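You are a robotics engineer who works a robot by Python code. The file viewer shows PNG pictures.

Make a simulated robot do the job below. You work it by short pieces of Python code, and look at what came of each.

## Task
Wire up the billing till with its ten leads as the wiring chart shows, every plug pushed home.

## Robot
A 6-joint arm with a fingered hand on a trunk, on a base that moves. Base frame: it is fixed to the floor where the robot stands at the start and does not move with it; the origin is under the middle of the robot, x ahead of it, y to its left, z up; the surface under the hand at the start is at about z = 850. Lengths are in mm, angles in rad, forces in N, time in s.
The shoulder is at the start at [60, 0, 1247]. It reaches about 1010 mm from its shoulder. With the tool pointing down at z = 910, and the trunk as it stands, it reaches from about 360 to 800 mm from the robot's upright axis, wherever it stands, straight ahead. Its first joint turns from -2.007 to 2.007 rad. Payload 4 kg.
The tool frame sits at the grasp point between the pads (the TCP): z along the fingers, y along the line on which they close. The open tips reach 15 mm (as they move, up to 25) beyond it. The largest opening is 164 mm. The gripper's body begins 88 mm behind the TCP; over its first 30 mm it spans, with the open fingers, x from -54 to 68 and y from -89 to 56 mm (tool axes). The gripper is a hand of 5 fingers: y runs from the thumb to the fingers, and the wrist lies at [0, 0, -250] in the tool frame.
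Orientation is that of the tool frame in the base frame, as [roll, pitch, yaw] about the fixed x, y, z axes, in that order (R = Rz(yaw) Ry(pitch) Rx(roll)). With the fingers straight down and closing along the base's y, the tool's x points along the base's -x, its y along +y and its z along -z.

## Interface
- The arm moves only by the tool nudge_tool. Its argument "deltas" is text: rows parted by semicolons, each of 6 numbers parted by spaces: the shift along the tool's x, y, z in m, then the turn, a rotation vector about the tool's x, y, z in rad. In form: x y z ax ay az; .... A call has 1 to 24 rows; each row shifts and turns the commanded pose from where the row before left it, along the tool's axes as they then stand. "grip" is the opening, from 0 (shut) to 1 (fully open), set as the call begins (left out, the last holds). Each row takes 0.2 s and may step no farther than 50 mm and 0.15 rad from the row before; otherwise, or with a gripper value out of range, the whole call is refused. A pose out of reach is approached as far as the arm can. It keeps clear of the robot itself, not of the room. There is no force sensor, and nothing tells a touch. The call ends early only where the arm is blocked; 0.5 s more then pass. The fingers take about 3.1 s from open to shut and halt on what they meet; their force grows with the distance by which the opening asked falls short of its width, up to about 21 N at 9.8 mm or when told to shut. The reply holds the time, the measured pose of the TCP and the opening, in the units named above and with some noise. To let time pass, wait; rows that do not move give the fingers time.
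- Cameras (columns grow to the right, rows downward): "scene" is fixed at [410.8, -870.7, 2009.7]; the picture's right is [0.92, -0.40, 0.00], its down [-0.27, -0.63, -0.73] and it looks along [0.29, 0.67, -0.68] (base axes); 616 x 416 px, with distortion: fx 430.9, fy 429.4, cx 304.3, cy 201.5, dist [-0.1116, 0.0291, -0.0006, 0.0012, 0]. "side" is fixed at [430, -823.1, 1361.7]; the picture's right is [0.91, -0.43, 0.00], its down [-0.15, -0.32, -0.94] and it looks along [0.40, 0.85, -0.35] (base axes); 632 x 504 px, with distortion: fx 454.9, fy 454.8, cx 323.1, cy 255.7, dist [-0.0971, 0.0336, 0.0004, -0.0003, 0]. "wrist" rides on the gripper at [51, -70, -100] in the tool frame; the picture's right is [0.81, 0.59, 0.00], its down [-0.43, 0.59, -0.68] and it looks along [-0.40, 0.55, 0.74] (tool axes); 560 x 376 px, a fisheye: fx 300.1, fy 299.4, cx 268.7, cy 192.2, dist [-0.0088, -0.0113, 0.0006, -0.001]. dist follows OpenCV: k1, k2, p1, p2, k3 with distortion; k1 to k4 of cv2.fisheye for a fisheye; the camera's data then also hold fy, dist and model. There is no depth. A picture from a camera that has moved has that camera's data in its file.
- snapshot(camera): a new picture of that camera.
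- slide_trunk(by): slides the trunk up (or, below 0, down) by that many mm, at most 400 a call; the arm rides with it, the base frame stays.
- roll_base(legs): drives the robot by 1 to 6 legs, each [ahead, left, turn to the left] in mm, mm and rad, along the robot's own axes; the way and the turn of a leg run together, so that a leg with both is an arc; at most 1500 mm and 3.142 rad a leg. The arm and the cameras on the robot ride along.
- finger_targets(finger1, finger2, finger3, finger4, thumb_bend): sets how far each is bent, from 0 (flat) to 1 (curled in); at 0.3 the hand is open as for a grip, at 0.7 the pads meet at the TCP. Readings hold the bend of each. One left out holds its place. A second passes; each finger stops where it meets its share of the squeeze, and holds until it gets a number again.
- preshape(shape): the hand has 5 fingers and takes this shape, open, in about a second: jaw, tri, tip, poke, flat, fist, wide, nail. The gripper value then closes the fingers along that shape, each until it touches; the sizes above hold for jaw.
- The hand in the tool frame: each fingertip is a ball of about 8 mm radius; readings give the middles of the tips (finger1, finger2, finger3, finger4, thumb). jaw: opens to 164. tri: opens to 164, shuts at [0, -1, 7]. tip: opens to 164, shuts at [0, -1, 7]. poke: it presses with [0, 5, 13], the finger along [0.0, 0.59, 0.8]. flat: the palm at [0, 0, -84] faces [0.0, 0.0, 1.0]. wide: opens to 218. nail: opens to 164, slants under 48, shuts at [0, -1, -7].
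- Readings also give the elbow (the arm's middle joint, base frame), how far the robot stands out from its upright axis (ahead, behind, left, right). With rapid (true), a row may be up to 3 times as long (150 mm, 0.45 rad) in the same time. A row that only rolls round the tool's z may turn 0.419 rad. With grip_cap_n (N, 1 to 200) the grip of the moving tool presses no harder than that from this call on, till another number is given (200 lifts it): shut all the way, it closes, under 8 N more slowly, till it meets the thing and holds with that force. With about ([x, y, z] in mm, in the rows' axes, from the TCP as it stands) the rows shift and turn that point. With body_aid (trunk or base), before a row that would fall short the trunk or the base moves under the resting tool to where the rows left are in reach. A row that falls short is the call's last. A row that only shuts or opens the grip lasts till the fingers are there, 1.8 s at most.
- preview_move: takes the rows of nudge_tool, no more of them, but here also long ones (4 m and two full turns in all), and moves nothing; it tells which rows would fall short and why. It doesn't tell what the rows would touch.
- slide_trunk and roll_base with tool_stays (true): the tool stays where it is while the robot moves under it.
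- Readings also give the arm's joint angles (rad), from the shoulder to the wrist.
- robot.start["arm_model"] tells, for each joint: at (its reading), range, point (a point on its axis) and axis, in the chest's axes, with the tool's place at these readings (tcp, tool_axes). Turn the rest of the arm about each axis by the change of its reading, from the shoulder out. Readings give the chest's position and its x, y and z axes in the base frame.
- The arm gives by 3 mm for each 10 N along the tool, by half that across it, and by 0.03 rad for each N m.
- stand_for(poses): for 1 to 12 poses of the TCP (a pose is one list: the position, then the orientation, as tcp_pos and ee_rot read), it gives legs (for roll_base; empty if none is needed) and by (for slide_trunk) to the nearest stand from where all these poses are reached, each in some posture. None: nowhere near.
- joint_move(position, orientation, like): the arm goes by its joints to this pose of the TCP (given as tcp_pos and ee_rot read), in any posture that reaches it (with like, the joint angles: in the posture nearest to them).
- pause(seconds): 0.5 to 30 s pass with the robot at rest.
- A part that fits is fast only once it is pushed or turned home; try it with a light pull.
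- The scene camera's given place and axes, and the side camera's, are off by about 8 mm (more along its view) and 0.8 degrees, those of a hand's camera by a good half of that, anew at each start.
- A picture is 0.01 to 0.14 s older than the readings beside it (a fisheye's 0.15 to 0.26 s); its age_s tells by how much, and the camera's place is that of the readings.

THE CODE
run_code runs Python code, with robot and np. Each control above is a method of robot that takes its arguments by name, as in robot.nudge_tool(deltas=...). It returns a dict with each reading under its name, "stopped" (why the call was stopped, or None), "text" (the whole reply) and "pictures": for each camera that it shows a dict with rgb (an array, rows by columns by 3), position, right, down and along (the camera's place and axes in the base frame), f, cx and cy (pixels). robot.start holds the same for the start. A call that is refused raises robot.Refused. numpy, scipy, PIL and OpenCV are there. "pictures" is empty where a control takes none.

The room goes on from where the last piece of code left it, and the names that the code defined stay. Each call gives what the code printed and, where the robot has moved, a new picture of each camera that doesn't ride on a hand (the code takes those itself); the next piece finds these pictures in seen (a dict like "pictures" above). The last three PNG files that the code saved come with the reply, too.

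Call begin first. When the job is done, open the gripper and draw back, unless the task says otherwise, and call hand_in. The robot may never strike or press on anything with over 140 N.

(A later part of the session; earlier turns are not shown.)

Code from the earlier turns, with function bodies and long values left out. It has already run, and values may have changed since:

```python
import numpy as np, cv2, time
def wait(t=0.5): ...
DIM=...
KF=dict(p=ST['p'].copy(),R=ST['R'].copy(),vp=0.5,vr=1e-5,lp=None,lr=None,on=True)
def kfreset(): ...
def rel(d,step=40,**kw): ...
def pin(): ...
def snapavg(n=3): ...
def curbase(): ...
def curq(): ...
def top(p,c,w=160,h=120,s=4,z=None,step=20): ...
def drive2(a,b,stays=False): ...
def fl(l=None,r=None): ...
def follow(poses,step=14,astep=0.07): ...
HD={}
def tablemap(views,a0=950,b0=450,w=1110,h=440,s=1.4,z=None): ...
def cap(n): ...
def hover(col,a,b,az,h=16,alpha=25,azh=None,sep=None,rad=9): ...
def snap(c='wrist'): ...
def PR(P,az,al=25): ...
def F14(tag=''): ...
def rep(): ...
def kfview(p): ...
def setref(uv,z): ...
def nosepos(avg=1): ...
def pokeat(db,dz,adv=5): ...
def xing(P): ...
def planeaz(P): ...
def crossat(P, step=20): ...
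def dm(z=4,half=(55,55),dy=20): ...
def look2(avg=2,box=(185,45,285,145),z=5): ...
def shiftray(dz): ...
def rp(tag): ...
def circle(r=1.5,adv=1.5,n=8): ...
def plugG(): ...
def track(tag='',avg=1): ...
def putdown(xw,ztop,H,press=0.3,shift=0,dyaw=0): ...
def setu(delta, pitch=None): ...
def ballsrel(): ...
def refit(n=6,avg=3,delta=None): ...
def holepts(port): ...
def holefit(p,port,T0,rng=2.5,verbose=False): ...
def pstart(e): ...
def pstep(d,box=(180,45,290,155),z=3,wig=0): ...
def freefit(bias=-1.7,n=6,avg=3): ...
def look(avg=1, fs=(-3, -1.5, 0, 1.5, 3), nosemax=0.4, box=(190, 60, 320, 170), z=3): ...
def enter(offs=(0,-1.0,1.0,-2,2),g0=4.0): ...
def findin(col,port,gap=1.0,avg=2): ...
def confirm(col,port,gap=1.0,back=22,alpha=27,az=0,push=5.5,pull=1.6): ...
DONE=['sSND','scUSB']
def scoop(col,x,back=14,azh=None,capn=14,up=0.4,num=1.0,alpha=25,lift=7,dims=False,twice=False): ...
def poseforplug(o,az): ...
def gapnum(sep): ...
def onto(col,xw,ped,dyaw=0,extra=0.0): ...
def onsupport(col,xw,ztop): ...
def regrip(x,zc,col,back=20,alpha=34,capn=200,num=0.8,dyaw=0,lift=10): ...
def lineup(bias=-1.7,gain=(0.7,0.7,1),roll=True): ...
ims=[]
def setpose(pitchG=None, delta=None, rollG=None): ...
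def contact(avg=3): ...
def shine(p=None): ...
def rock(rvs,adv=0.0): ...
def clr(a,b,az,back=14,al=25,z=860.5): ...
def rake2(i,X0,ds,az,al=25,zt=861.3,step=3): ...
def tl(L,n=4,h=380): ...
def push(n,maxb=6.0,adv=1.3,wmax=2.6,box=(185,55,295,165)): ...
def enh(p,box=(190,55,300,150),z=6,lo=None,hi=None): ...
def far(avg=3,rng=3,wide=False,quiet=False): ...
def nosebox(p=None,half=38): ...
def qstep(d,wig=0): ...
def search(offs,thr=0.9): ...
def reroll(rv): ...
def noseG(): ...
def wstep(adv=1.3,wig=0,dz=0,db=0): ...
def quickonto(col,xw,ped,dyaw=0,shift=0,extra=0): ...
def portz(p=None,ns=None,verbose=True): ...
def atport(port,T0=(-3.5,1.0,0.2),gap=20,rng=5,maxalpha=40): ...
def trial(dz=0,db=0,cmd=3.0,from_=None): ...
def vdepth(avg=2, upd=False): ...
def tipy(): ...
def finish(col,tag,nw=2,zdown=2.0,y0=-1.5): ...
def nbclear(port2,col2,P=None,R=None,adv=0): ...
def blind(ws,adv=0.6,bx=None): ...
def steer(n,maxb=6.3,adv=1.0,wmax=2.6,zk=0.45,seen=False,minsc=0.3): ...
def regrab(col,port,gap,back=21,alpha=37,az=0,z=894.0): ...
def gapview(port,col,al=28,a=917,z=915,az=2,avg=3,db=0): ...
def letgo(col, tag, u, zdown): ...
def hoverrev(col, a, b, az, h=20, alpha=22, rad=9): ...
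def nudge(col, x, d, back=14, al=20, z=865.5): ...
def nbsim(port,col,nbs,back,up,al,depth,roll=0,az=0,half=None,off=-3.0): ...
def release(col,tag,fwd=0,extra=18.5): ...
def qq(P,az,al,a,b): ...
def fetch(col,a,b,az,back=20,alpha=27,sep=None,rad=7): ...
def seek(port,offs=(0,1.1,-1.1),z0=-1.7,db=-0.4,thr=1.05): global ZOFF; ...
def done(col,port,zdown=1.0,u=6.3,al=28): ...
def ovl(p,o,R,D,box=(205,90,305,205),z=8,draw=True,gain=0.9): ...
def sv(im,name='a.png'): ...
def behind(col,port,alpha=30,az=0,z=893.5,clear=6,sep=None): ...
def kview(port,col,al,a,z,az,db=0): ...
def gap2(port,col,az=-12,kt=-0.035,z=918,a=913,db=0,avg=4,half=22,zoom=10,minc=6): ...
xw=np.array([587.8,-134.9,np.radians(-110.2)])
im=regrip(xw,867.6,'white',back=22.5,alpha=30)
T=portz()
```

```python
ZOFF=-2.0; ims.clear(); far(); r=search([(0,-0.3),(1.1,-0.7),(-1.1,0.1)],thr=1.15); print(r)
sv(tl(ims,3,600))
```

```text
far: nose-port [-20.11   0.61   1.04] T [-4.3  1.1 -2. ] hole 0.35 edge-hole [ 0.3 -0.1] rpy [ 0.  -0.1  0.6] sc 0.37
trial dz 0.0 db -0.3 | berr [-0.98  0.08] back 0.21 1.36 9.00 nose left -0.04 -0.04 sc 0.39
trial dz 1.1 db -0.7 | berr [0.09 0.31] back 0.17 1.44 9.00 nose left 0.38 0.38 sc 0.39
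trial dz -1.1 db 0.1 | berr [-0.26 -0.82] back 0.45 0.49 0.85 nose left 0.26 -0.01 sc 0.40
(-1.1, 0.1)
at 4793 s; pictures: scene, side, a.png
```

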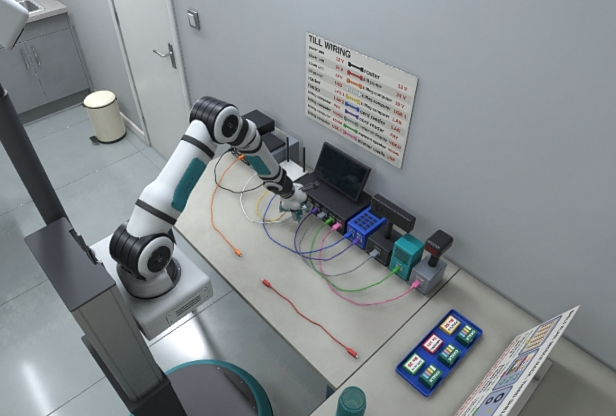

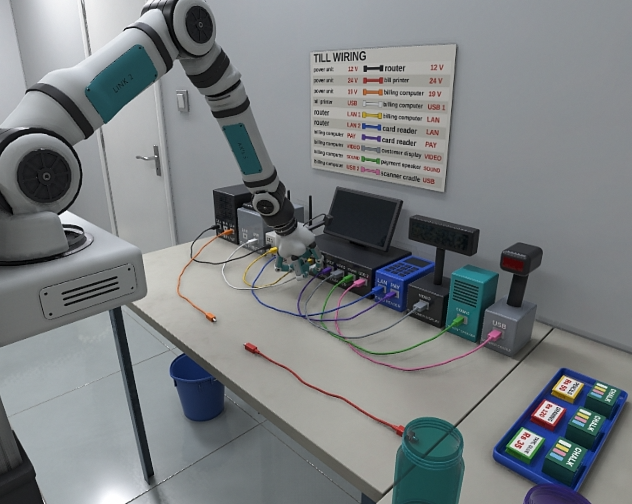

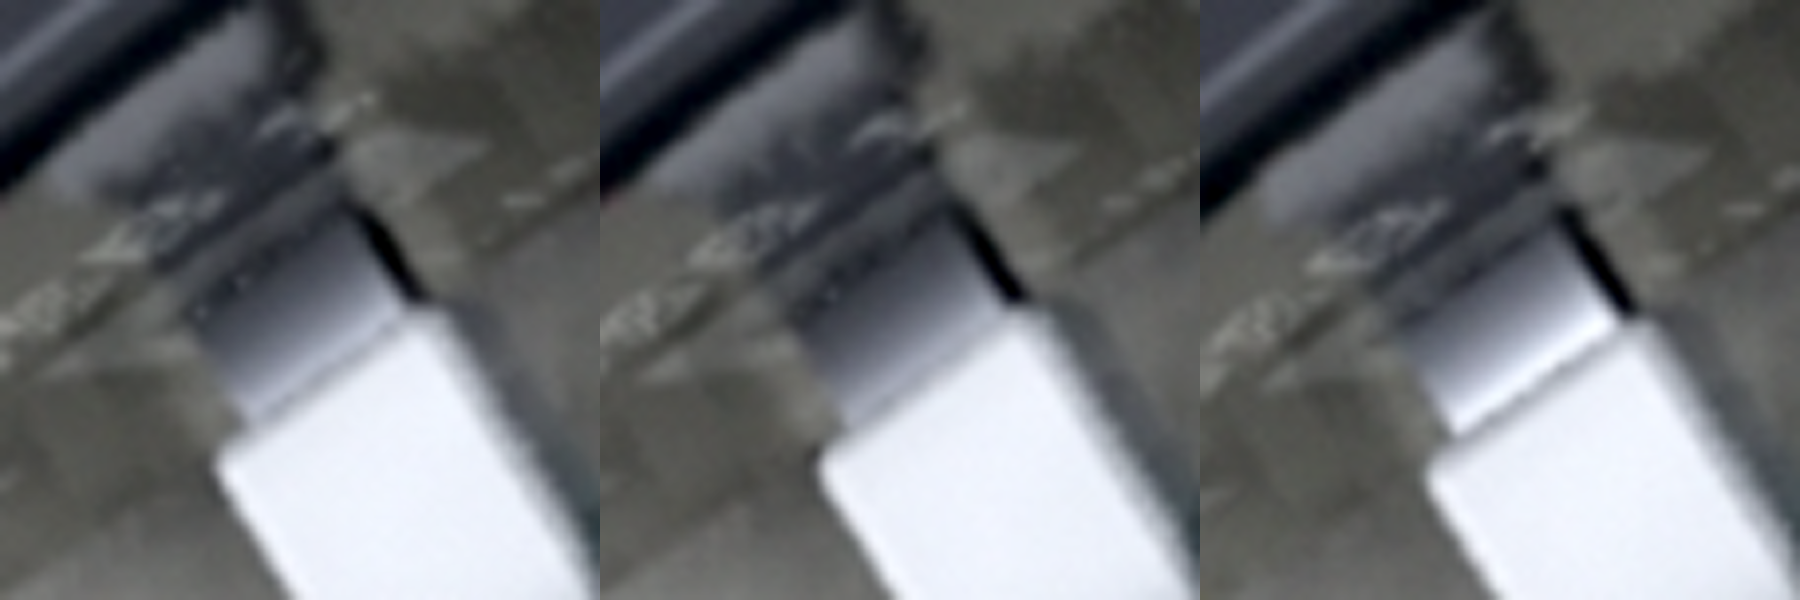

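```python
ims.clear(); print(nbclear('cPAY','purple',adv=6))
r=steer(11,maxb=6.8,adv=1.2,minsc=0.22,zk=0.42,wmax=2.2)
print(nbclear('cPAY','purple'),nbclear('cLAN','yellow'))
sv(tl(ims[-7:]+[enh(HD['p'],box=(150,30,370,250),z=3)],4,450))
```

```text
(np.float64(2.0), 0)
cmd 4.2 back 1.58 dep 1.75 noseL 2.96 yaw 1.2 sc 0.41
cmd 5.4 back 2.05 dep 2.22 noseL 3.19 yaw 2.0 sc 0.44
cmd 6.6 back 2.77 dep 2.31 noseL 2.47 yaw 1.2 sc 0.38
cmd 7.8 back 3.03 dep 3.10 noseL 2.43 yaw 0.8 sc 0.38
cmd 9.0 back 3.52 dep 3.54 noseL 1.47 yaw -0.6 sc 0.38
cmd 10.2 back 4.08 dep 3.88 noseL 1.45 yaw -0.9 sc 0.35
cmd 11.4 back 4.46 dep 4.49 noseL 1.89 yaw -0.5 sc 0.38
cmd 12.6 back 4.86 dep 5.07 noseL 2.24 yaw 0.1 sc 0.34
cmd 13.8 back 3.33 dep 8.64 noseL 1.91 yaw 0.3 sc 0.41
cmd 15.0 back 5.60 dep 6.32 noseL 2.08 yaw -0.0 sc 0.32
tracker jump
 t4824.5 [-12.9   1.9   5.9] [15.   1.   6.6] 0.68 0.67
(np.float64(2.2), 0) (np.float64(6.6), 3)
at 4824 s; pictures: scene, side, a.png
```

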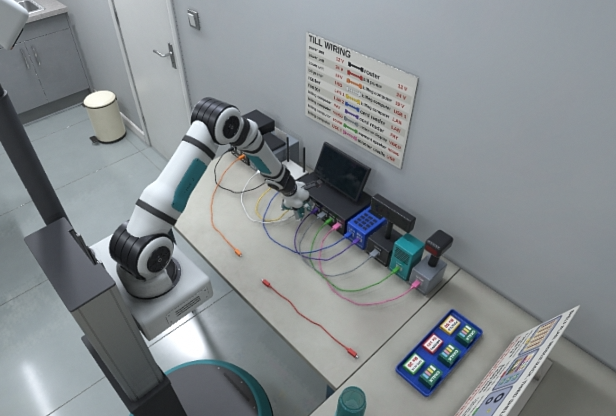

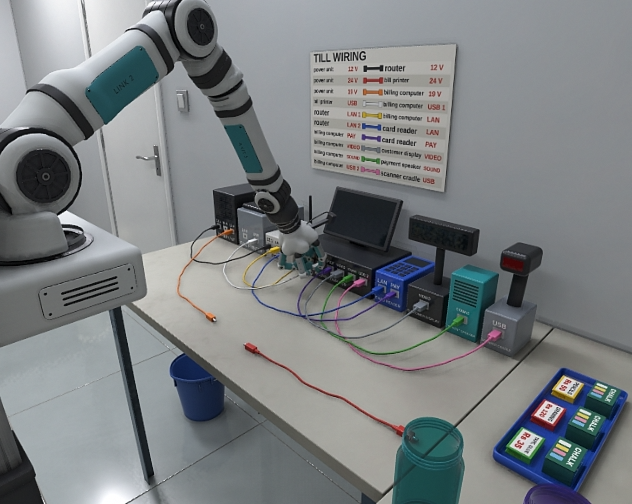

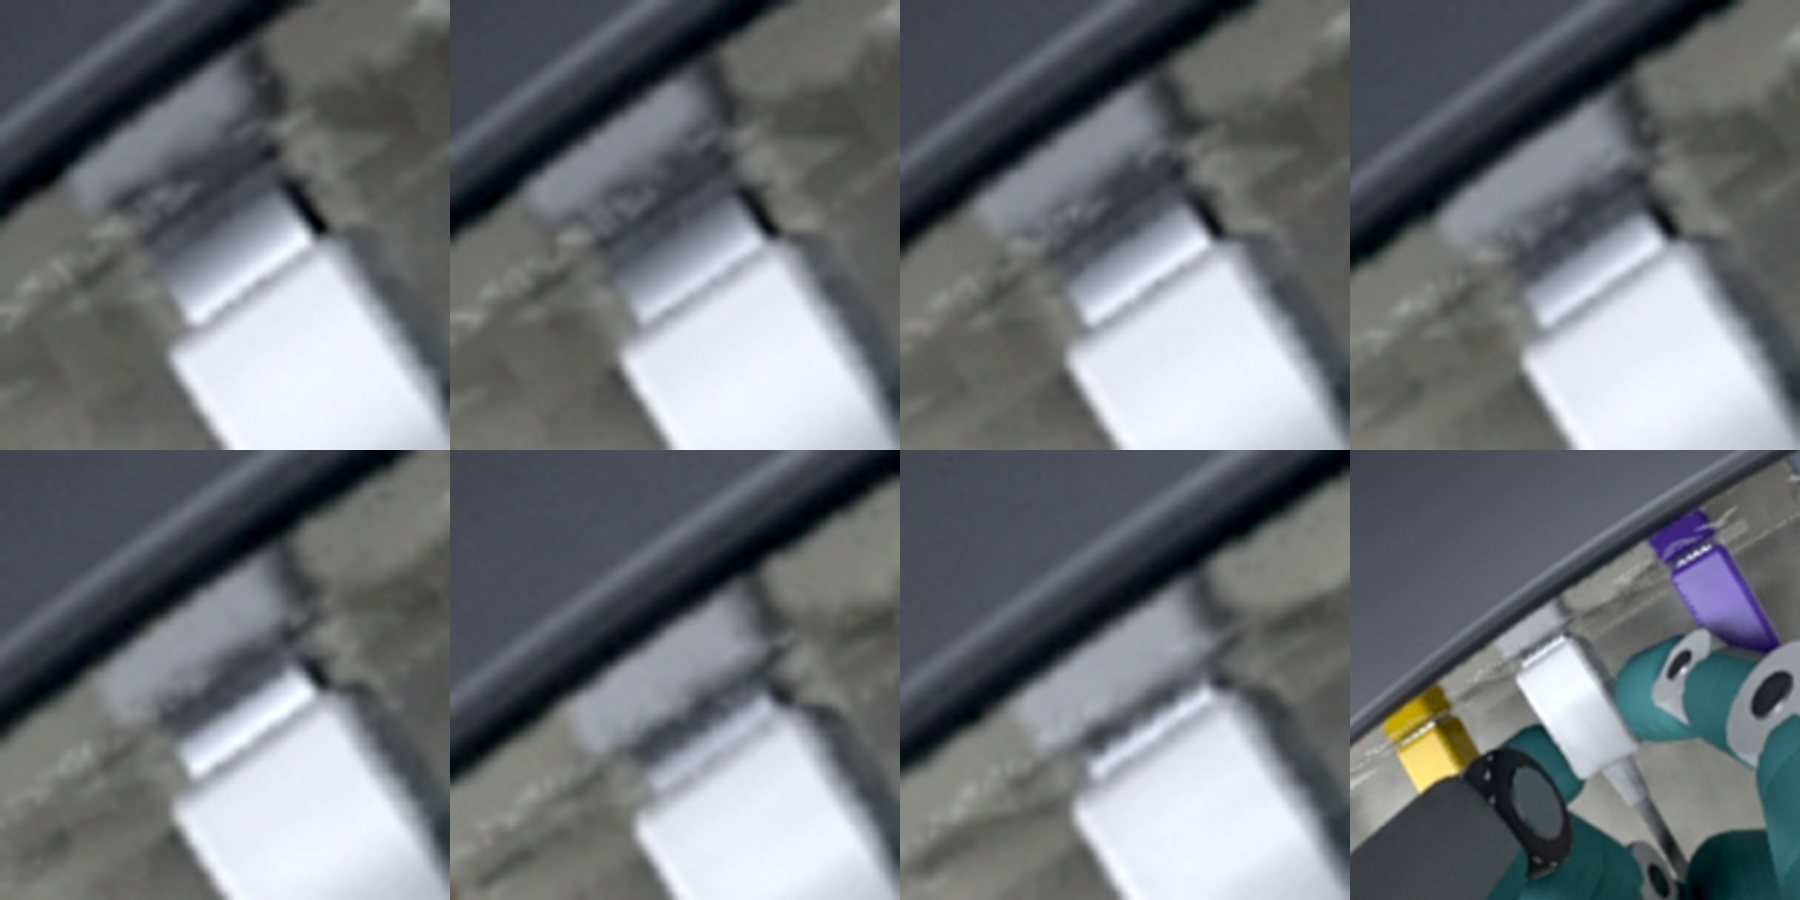

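```python
bx=(205,90,275,160)
L=blind((2.2,2.2,2.2),0.8,bx); L+=blind((2.0,1.6,1.0),0.4,bx)
sv(tl(L,3,480))
```

```text
t4834.5 [-14.1   0.9   6.5] [14.7  2.7  5.9] 0.68 0.68
 t4844.3 [-14.1   0.9   6.5] [14.7  2.7  5.9] 0.68 0.68
at 4844 s; pictures: scene, side, a.png
```

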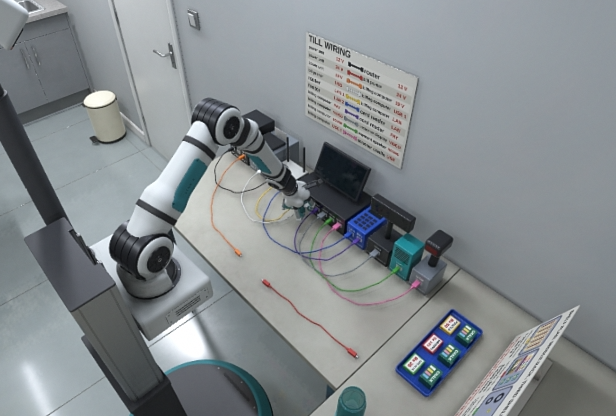

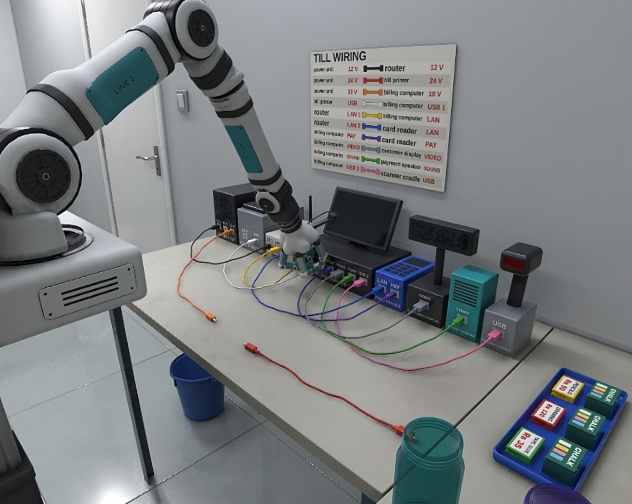

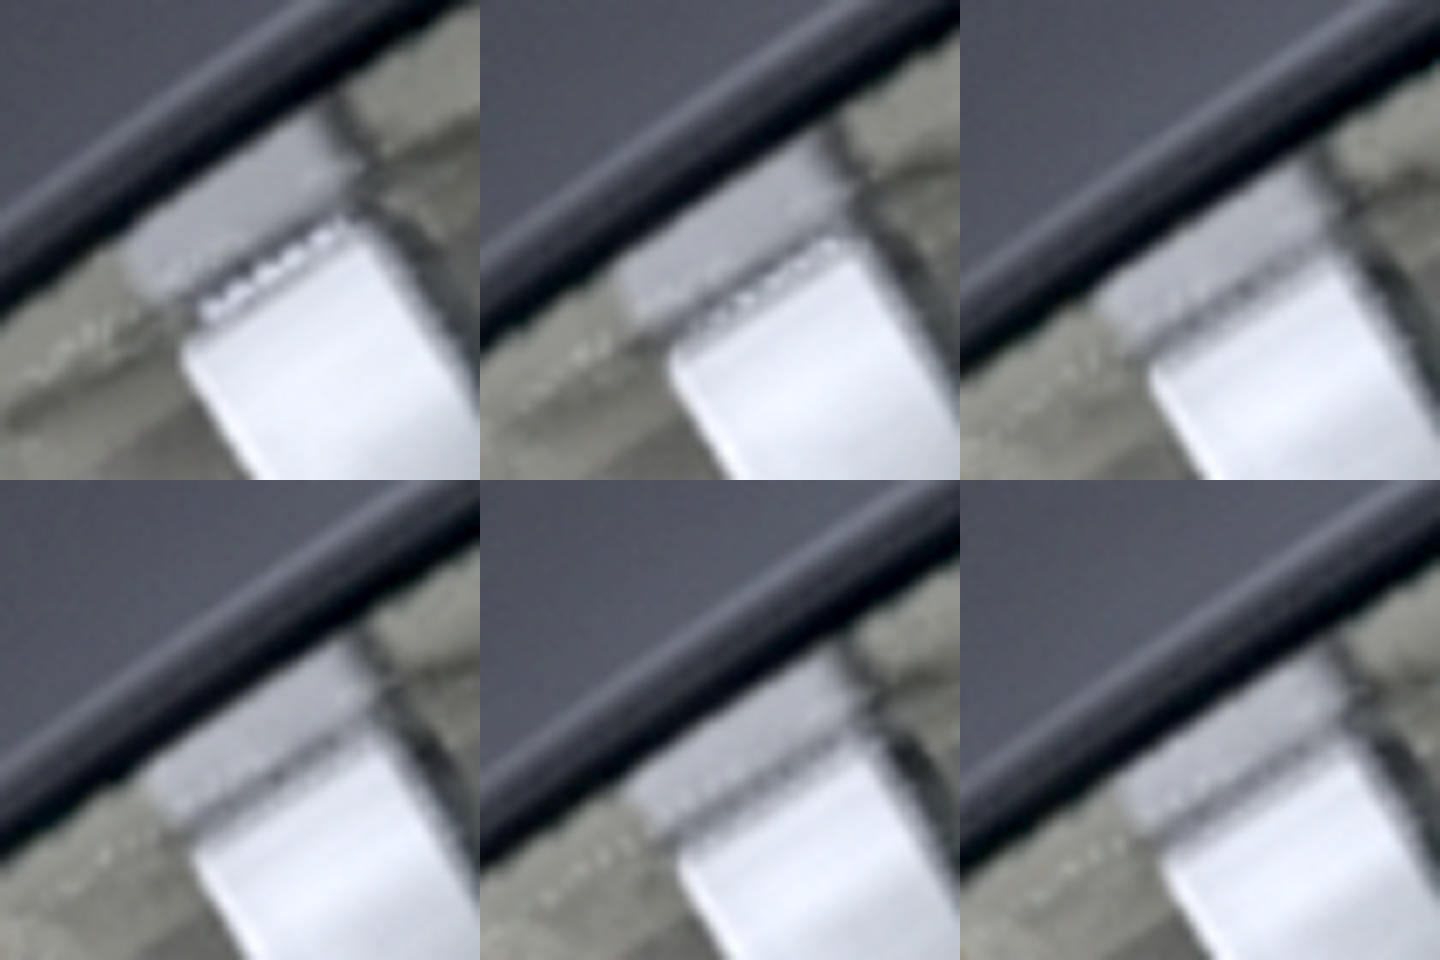

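```python
L=[]
for d in ([-3,0,-0.6],[-2.8,0,-0.6]):
    rel(d,step=2); wait(); F14()
L.append(enh(snapavg(3),box=bx,z=6))
cap(14); fl(gapnum(36),gapnum(33)); wait(1); F14('open'); print(nbclear('cPAY','purple'),nbclear('cLAN','yellow'))
L.append(enh(snapavg(3),box=bx,z=6)); L.append(enh(snapavg(2),box=(150,30,370,250),z=3))
sv(tl(L,3,600))
```

```text
t4845.7 [-14.1  -0.3   6.3] [13.4  1.2  6.4] 0.68 0.67
 t4846.8 [-14.5  -2.2   7.7] [14.2  0.1  7.3] 0.67 0.67
open t4850.6 [-18.1  -3.1   6.7] [17.2 -1.6  7.3] 0.65 0.66
(np.float64(-0.1), 0) (np.float64(2.3), 3)
at 4852 s; pictures: scene, side, a.png
```

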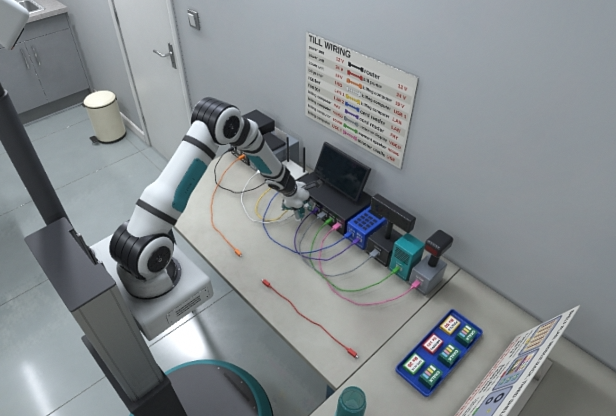

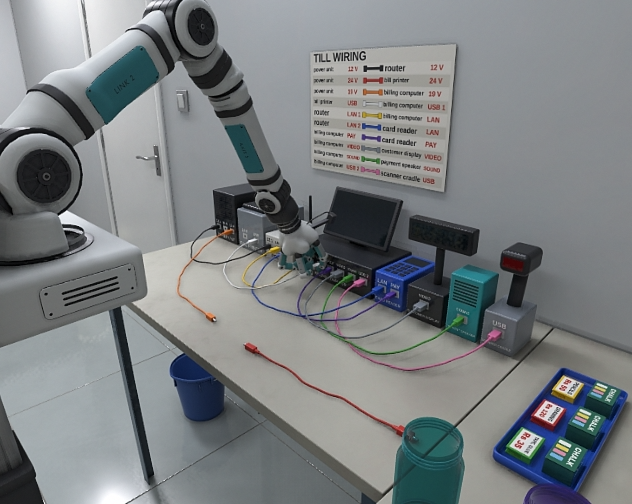

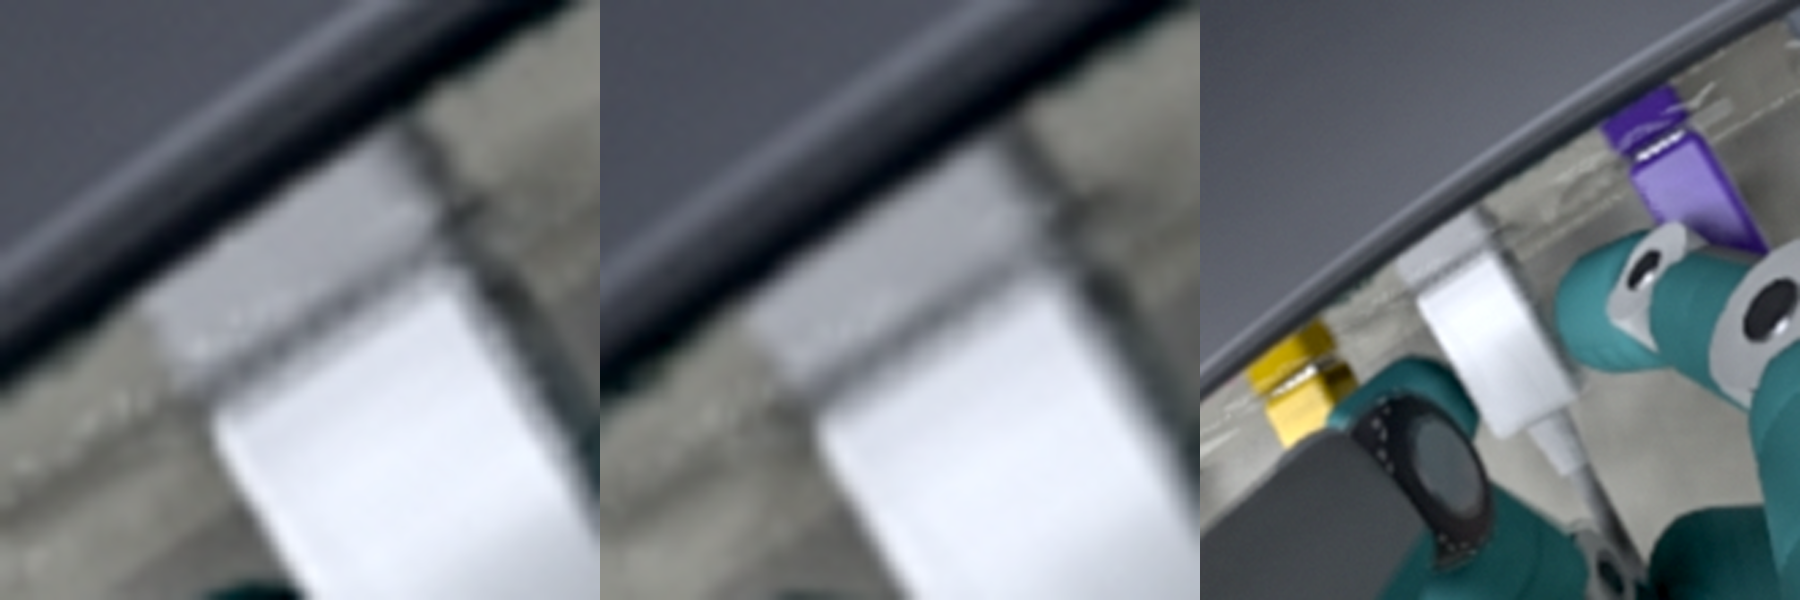

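```python
rel([-1.5,0.5,9],step=3); rel([-22,0,14],step=8); KF['on']=True; wait(); kfreset(); F14(); DONE.append('cUSB1')
p=snapavg(2); L=[enh(p,box=(100,0,370,200),z=3)]
follow([PR((800,-90,960),-20,20)],step=16,astep=0.08); wait()
drive2(150,-150)
vs=[]
for P,az in [((640,-40,965),-70)]:
    print(qq(P,az,12,*curbase()[:2]))
    follow([PR(P,az,12)],step=22,astep=0.09); wait(); vs.append(snap())
L.append(top(vs[0],(620,-70),w=300,h=220,s=3))
sv(tl(L,2,600))
```

```text
t4855.3 [-20.9  -6.5   7. ] [16.9 -5.6  6.7] 0.64 0.65
t 4860.5 p [739.08 -14.49 963.5 ] z [ 0.32 -0.11 -0.94] y [-0.89  0.31 -0.34] q [-0.305, 0.597, 0.0, 1.997, 2.468, -0.349, 1.295] base [ 151.52 -149.34    0.03] chest 1255.6
[-0.35, 0.51, 2.11, 2.74, -0.57, 1.95]
at 4863 s; pictures: scene, side, a.png
```

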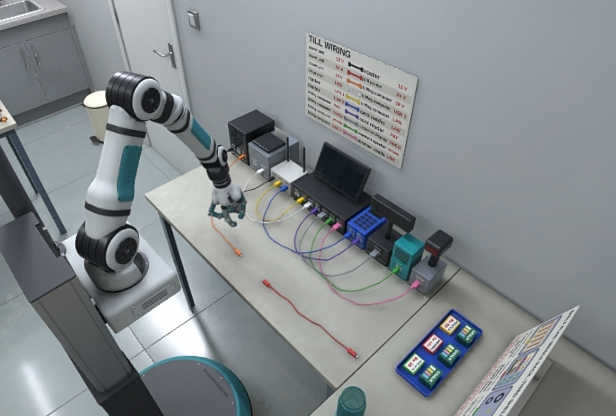

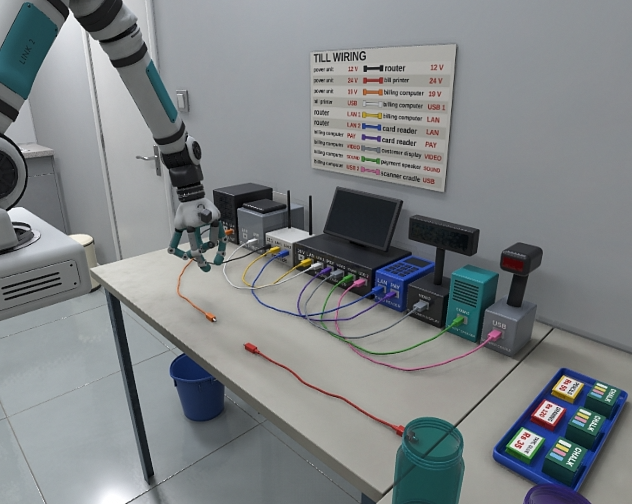

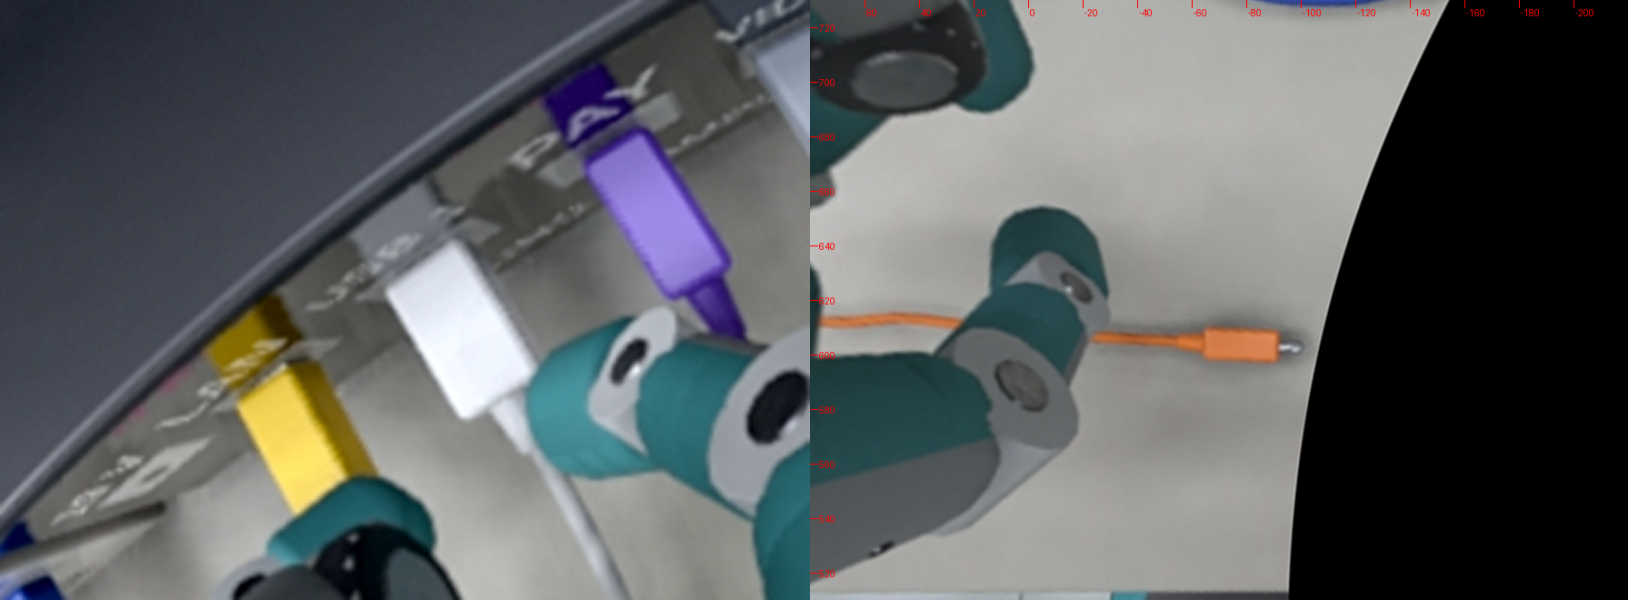

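```python
print(qq((604,-68,870),-93,27,*curbase()[:2]))
follow([PR((606,-66,915),-93,26)],step=16,astep=0.09); wait()
L=fetch('orange',603,-91,-93,back=21.5,alpha=27)
follow([PR((620,-50,905),-90,27),PR((700,-20,925),-60,28)],step=14); wait(); track('1')
drive2(205,-160); print(pin())
follow([PR((790,-25,928),-30,29),PR((835,-22,918),-4,30)],step=14); wait(); track('2')
sv(tl(L,2,400))
```

```text
[-0.43, 0.82, 2.0, 2.47, -0.68, 2.7]
gap 0.661 [  5.6 -15.8   7.    4.7  15.5   6.9]
plug [602.4  -91.72] -93.11161568503884 score 0.52
touch at 861.0 read 861.8 [ 1.   1.3 -1.   0.   0.   0. ]
[  4.8 -15.2   6.    4.7  15.5   6.9]
front centre rel pinch (f,l,u) [22.46 -1.49 -5.1 ] roll,pitch(down+),yaw [-0.13  1.79 -0.54]
light t4879.7 [-12.9  -4.4   6.4] [14.6 -4.5  7.7] 0.67 0.66
curl t4881.9 [-10.2  -2.2   4.8] [11.6 -1.7  6.4] 0.69 0.68
lift t4885.3 [-11.2  -0.6   5. ] [11.6 -1.7  6.4] 0.7 0.68
(array([20.04,  1.83, -5.54]), array([0.4, 3.2, 1.7])) balls [-23.9  -1.3   2.9] sc 0.50
set (array([19.97,  2.32, -6.84]), array([0.1, 5. , 2.5])) balls [-24.1  -1.5   3.4]
1 (array([19.96,  2.65, -6.84]), array([0.1, 5. , 3.2])) sc 0.66
t 4890.9 p [751.1  -23.14 928.2 ] z [ 0.23 -0.41 -0.88] y [-0.45  0.76 -0.47] q [-0.464, 0.73, 0.0, 1.93, 2.281, -0.661, 2.286] base [ 205.15 -161.4     0.03] chest 1253.7
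[754.72 -29.39 925.23]
2 (array([20.09,  2.49, -6.85]), array([0.1, 5. , 2.7])) sc 0.66
at 4895 s; pictures: scene, side, a.png
```

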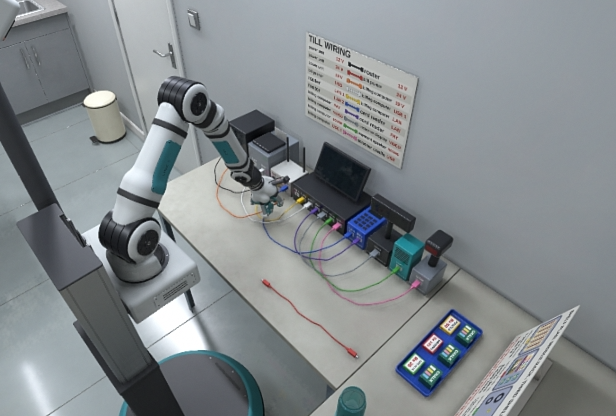

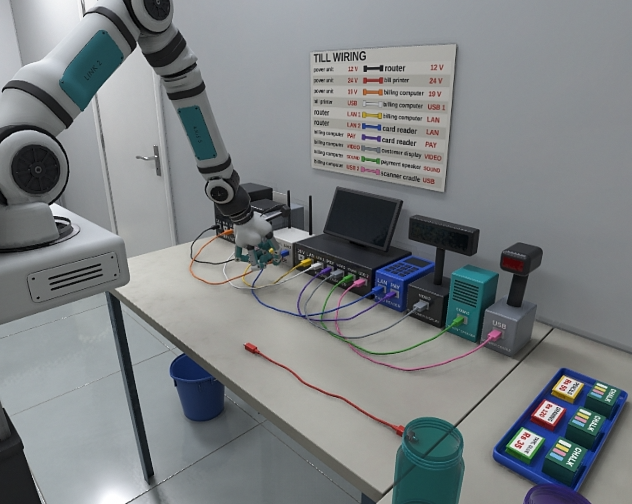

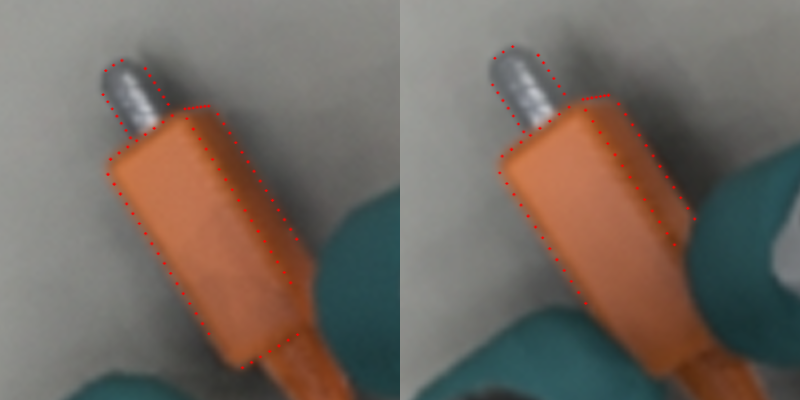

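```python
setpose(4.2,3.4,0)
r,L2=seek('c19',offs=(-0.3,0.8,-1.4),z0=-2.0,db=-0.2,thr=1.2)
print(nbclear('cLAN','yellow',adv=10))
sv(tl(L2,4,450))
```

```text
set (array([20.15,  2.35, -6.52]), array([-0. ,  4.2,  2.4])) balls [-24.2  -1.6   3.4]
clear at home 16.4 [-0.26  0.85  1.82  1.53 -0.16  1.9 ]
far: nose-port [-20.19  -0.57  -0.04] T [-3.7  1.6 -2. ] hole 0.38 edge-hole [0.3 0.1] rpy [-0.2 -0.   0.1] sc 0.57
port free z [[-3.6, 1.6, -1.9], [-3.8, 1.6, -1.7], [-3.9, 1.4, -1.3]]
far: nose-port [-20.13  -0.52  -0.24] T [-3.8  1.6 -1.8] hole 0.38 edge-hole [0.3 0.2] rpy [-0.2 -0.   0.1] sc 0.56
trial dz -0.3 db -0.2 | berr [-0.84 -0.49] back 0.09 1.34 9.00 nose left -0.46 -0.46 sc 0.50
trial dz 0.8 db -0.2 | berr [-0.06  0.4 ] back -0.10 0.66 1.12 nose left -0.56 -0.52 sc 0.48
entered (0.8, -0.2)
(np.float64(5.2), 0)
at 4917 s; pictures: scene, side, a.png
```

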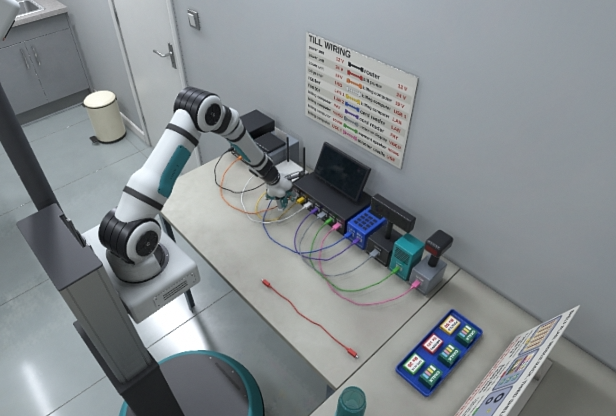

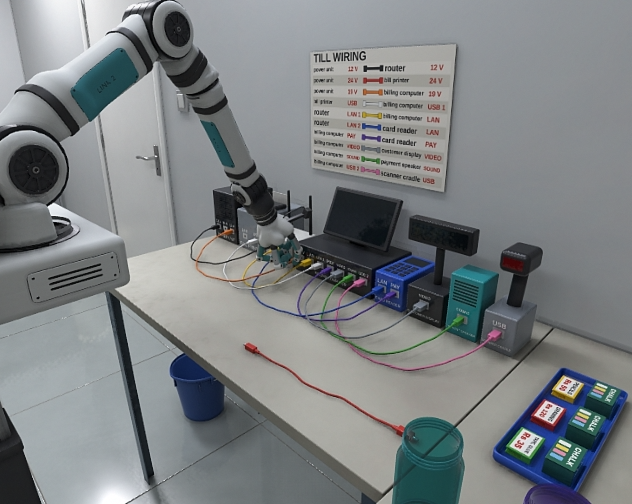

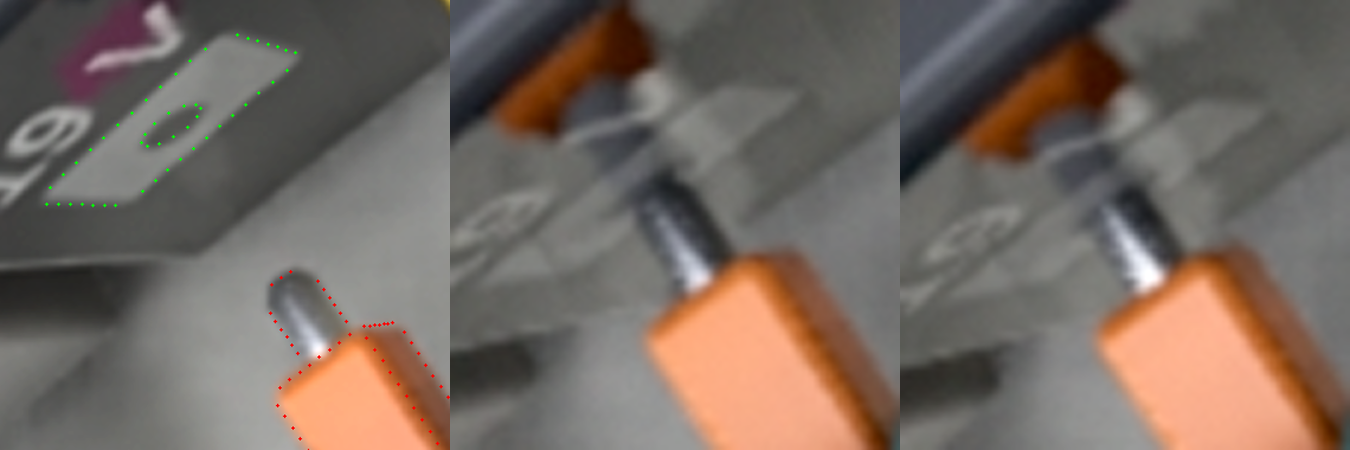

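```python
ims.clear()
r=steer(12,maxb=7.0,adv=1.2,minsc=0.22,zk=0.40,wmax=2.4)
print(nbclear('cLAN','yellow'))
sv(tl(ims[-7:]+[enh(HD['p'],box=(195,65,335,205),z=4)],4,450))
```

```text
cmd 4.2 back 1.40 dep 2.03 noseL 2.74 yaw 3.7 sc 0.53
cmd 5.4 back 1.85 dep 2.53 noseL 2.19 yaw 3.2 sc 0.48
cmd 6.6 back 2.87 dep 2.15 noseL 2.51 yaw 3.5 sc 0.42
cmd 7.8 back 2.64 dep 3.71 noseL 2.71 yaw 4.2 sc 0.45
cmd 9.0 back 3.64 dep 3.36 noseL 2.21 yaw 3.2 sc 0.38
cmd 10.2 back 3.89 dep 4.17 noseL 2.15 yaw 2.6 sc 0.43
cmd 11.4 back 4.11 dep 5.03 noseL 2.11 yaw 2.7 sc 0.37
cmd 12.6 back 4.50 dep 5.62 noseL 2.50 yaw 3.4 sc 0.38
cmd 13.8 back 4.54 dep 6.76 noseL 1.95 yaw 3.2 sc 0.34
cmd 15.0 back 5.16 dep 7.00 noseL 2.07 yaw 1.9 sc 0.33
cmd 16.2 back 5.71 dep 7.35 noseL 1.97 yaw 1.9 sc 0.25
cmd 17.4 back 6.61 dep 7.15 noseL 1.70 yaw 2.5 sc 0.22
 t4955.2 [-8.8  2.2  3.9] [12.8  1.9  5.6] 0.71 0.69
(np.float64(6.5), 0)
at 4955 s; pictures: scene, side, a.png
```

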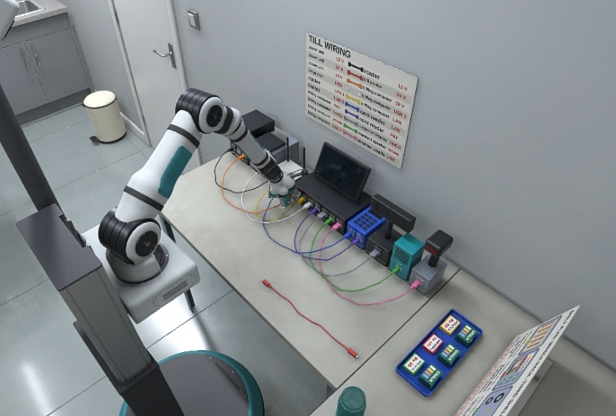

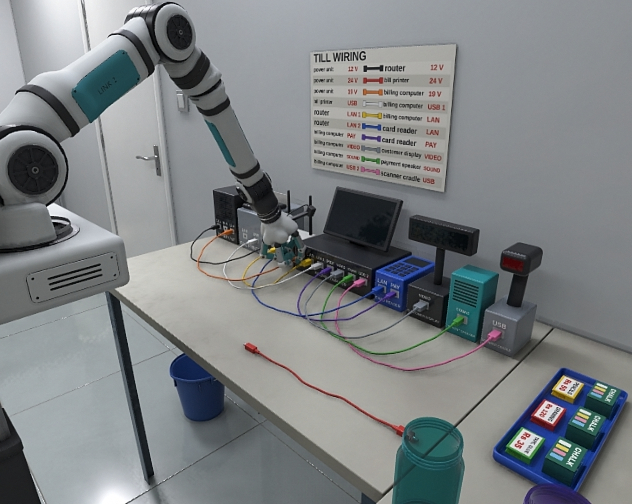

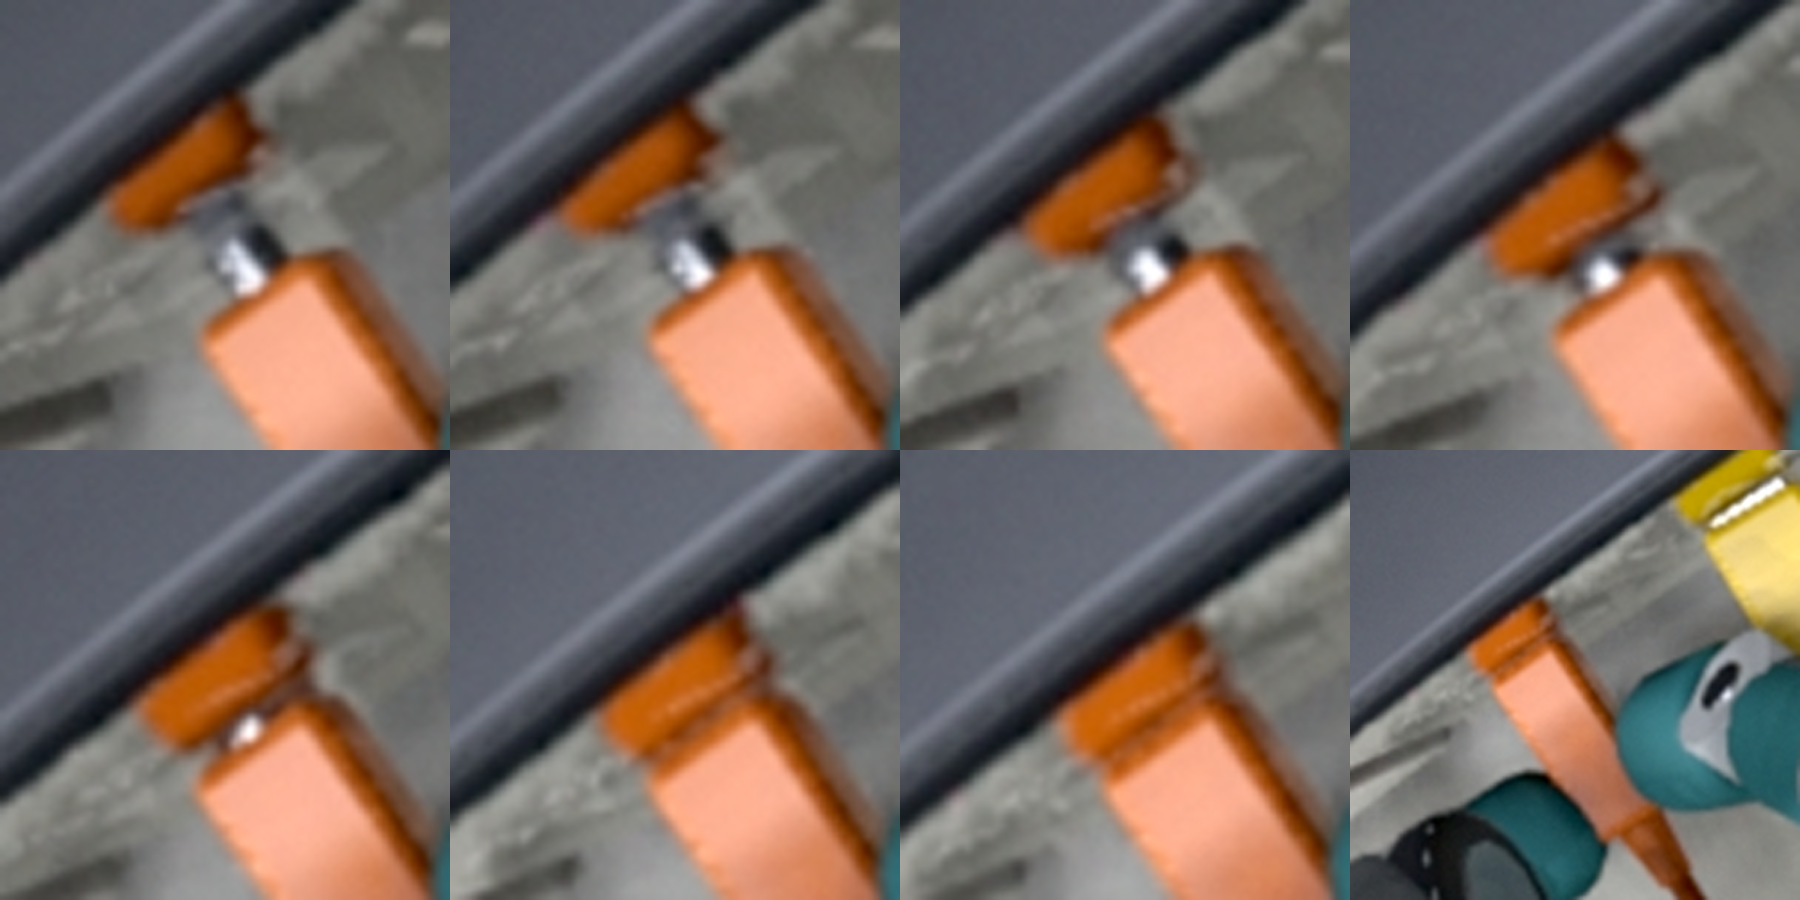

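```python
bx=(215,95,275,155)
L=blind((2.0,1.5,0.9),0.4,bx)[-1:]
def unload(col,tag,bx,u=6.0,zd=1.3,sl=None,sr=None):
    for k in range(2): rel([-u/2,0,-zd/2],step=2); wait()
    F14('unl'); w=DIM[col][1]; cap(14); fl(gapnum(w+19.5 if sl is None else sl),gapnum(w+18 if sr is None else sr)); wait(1); F14('open')
    im=enh(snapavg(3),box=bx,z=6)
    rel([-1.5,0.3,9],step=3); rel([-22,0,14],step=8); KF['on']=True; wait(); kfreset()
    if tag not in DONE: DONE.append(tag)
    return im
L.append(unload('orange','c19',bx,6.2))
L.append(gap2('c19','orange',az=-10))
rel([-50,0,25],step=12)
sv(tl(L,3,480))
```

```text
t4964.9 [-8.9  3.1  3.2] [13.1  2.4  5.6] 0.72 0.69
unl t4967.5 [-8.9 -0.2  4.2] [12.8 -0.5  7. ] 0.71 0.68
open t4970.1 [-14.4  -5.8   6.6] [16.6 -4.   6.7] 0.66 0.66
c19 al 17 z 918 k -0.01 clear 12;
at 4979 s; pictures: scene, side, a.png
```

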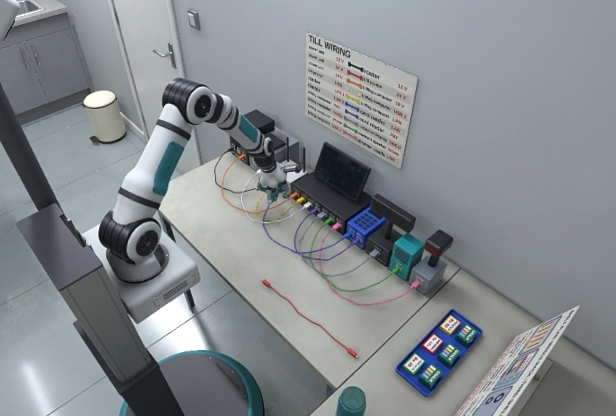

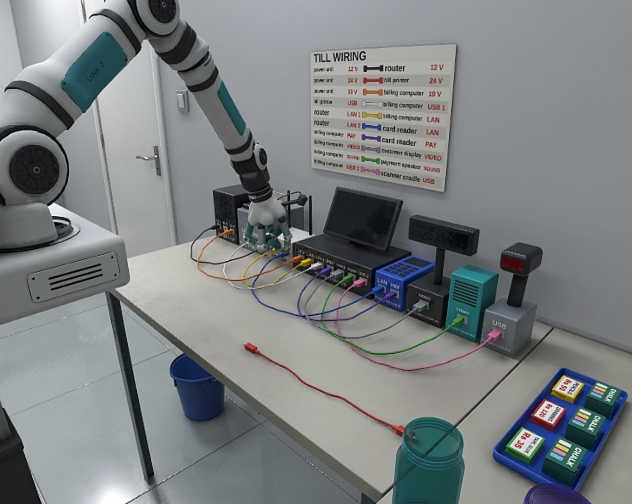

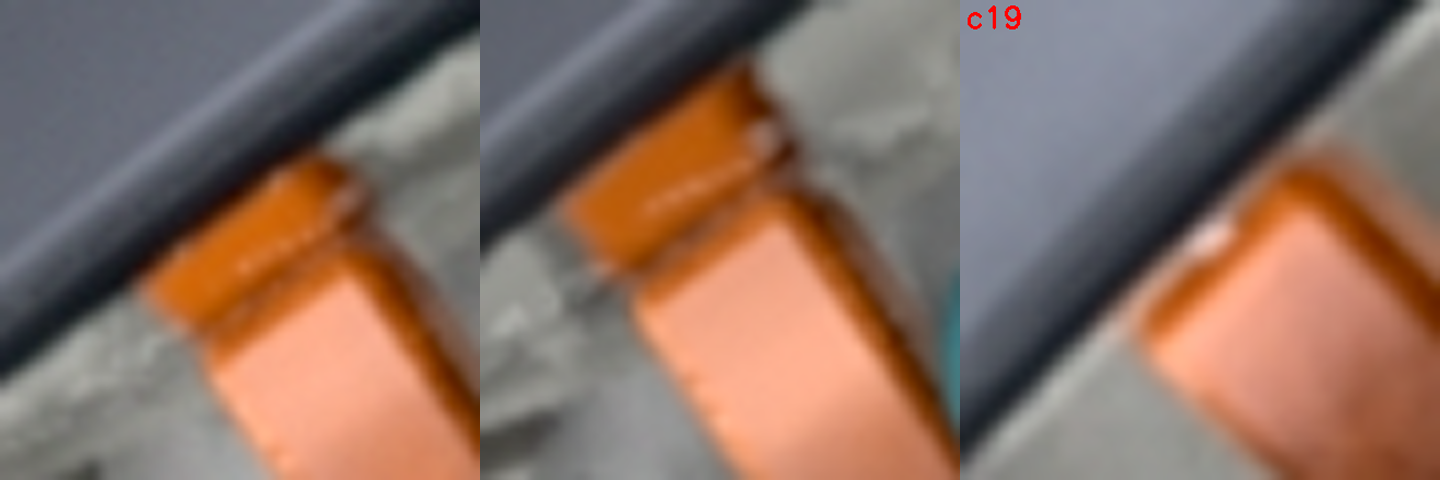

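```python
follow([PR((790,-100,965),-15,20)],step=20,astep=0.08); wait()
crossat((790,-110,965))
follow([PR((740,-150,965),50,22)],step=20,astep=0.09); wait()
drive2(150,-190)
print(qq((590,-258,880),94,29,*curbase()[:2]))
follow([PR((610,-258,935),88,26),PR((593,-262,910),94,28)],step=18,astep=0.09); wait(); print(curq())
p,x,im=hover('red',591,-234,93,alpha=28,sep=31,rad=8)
sv(tl([im,tablemap([snap('scene'),snap('side')],a0=950,b0=450,w=600,h=440,s=1.5)],2,600))
```

```text
cross at [ 790 -110  965] az 5.7 alpha 25.3
[0.01 0.51 2.19 1.45 0.12 1.44]
t 4989.8 p [ 682.47 -183.79  968.4 ] z [ 0.24  0.28 -0.93] y [-0.6  -0.71 -0.37] q [0.204, 0.494, 0.0, 2.19, 0.932, 0.41, 1.244] base [ 154.28 -182.08    0.03] chest 1254.4
[0.52, 0.79, 2.05, 0.68, 0.71, 0.4]
[0.51 0.7  2.08 0.65 0.74 0.46]
gap 0.661 [  5.4 -15.4   6.4   5.5  16.3   6.8]
plug [ 587.9  -237.44] 94.26089303228476 score 0.47
at 4997 s; pictures: scene, side, a.png
```

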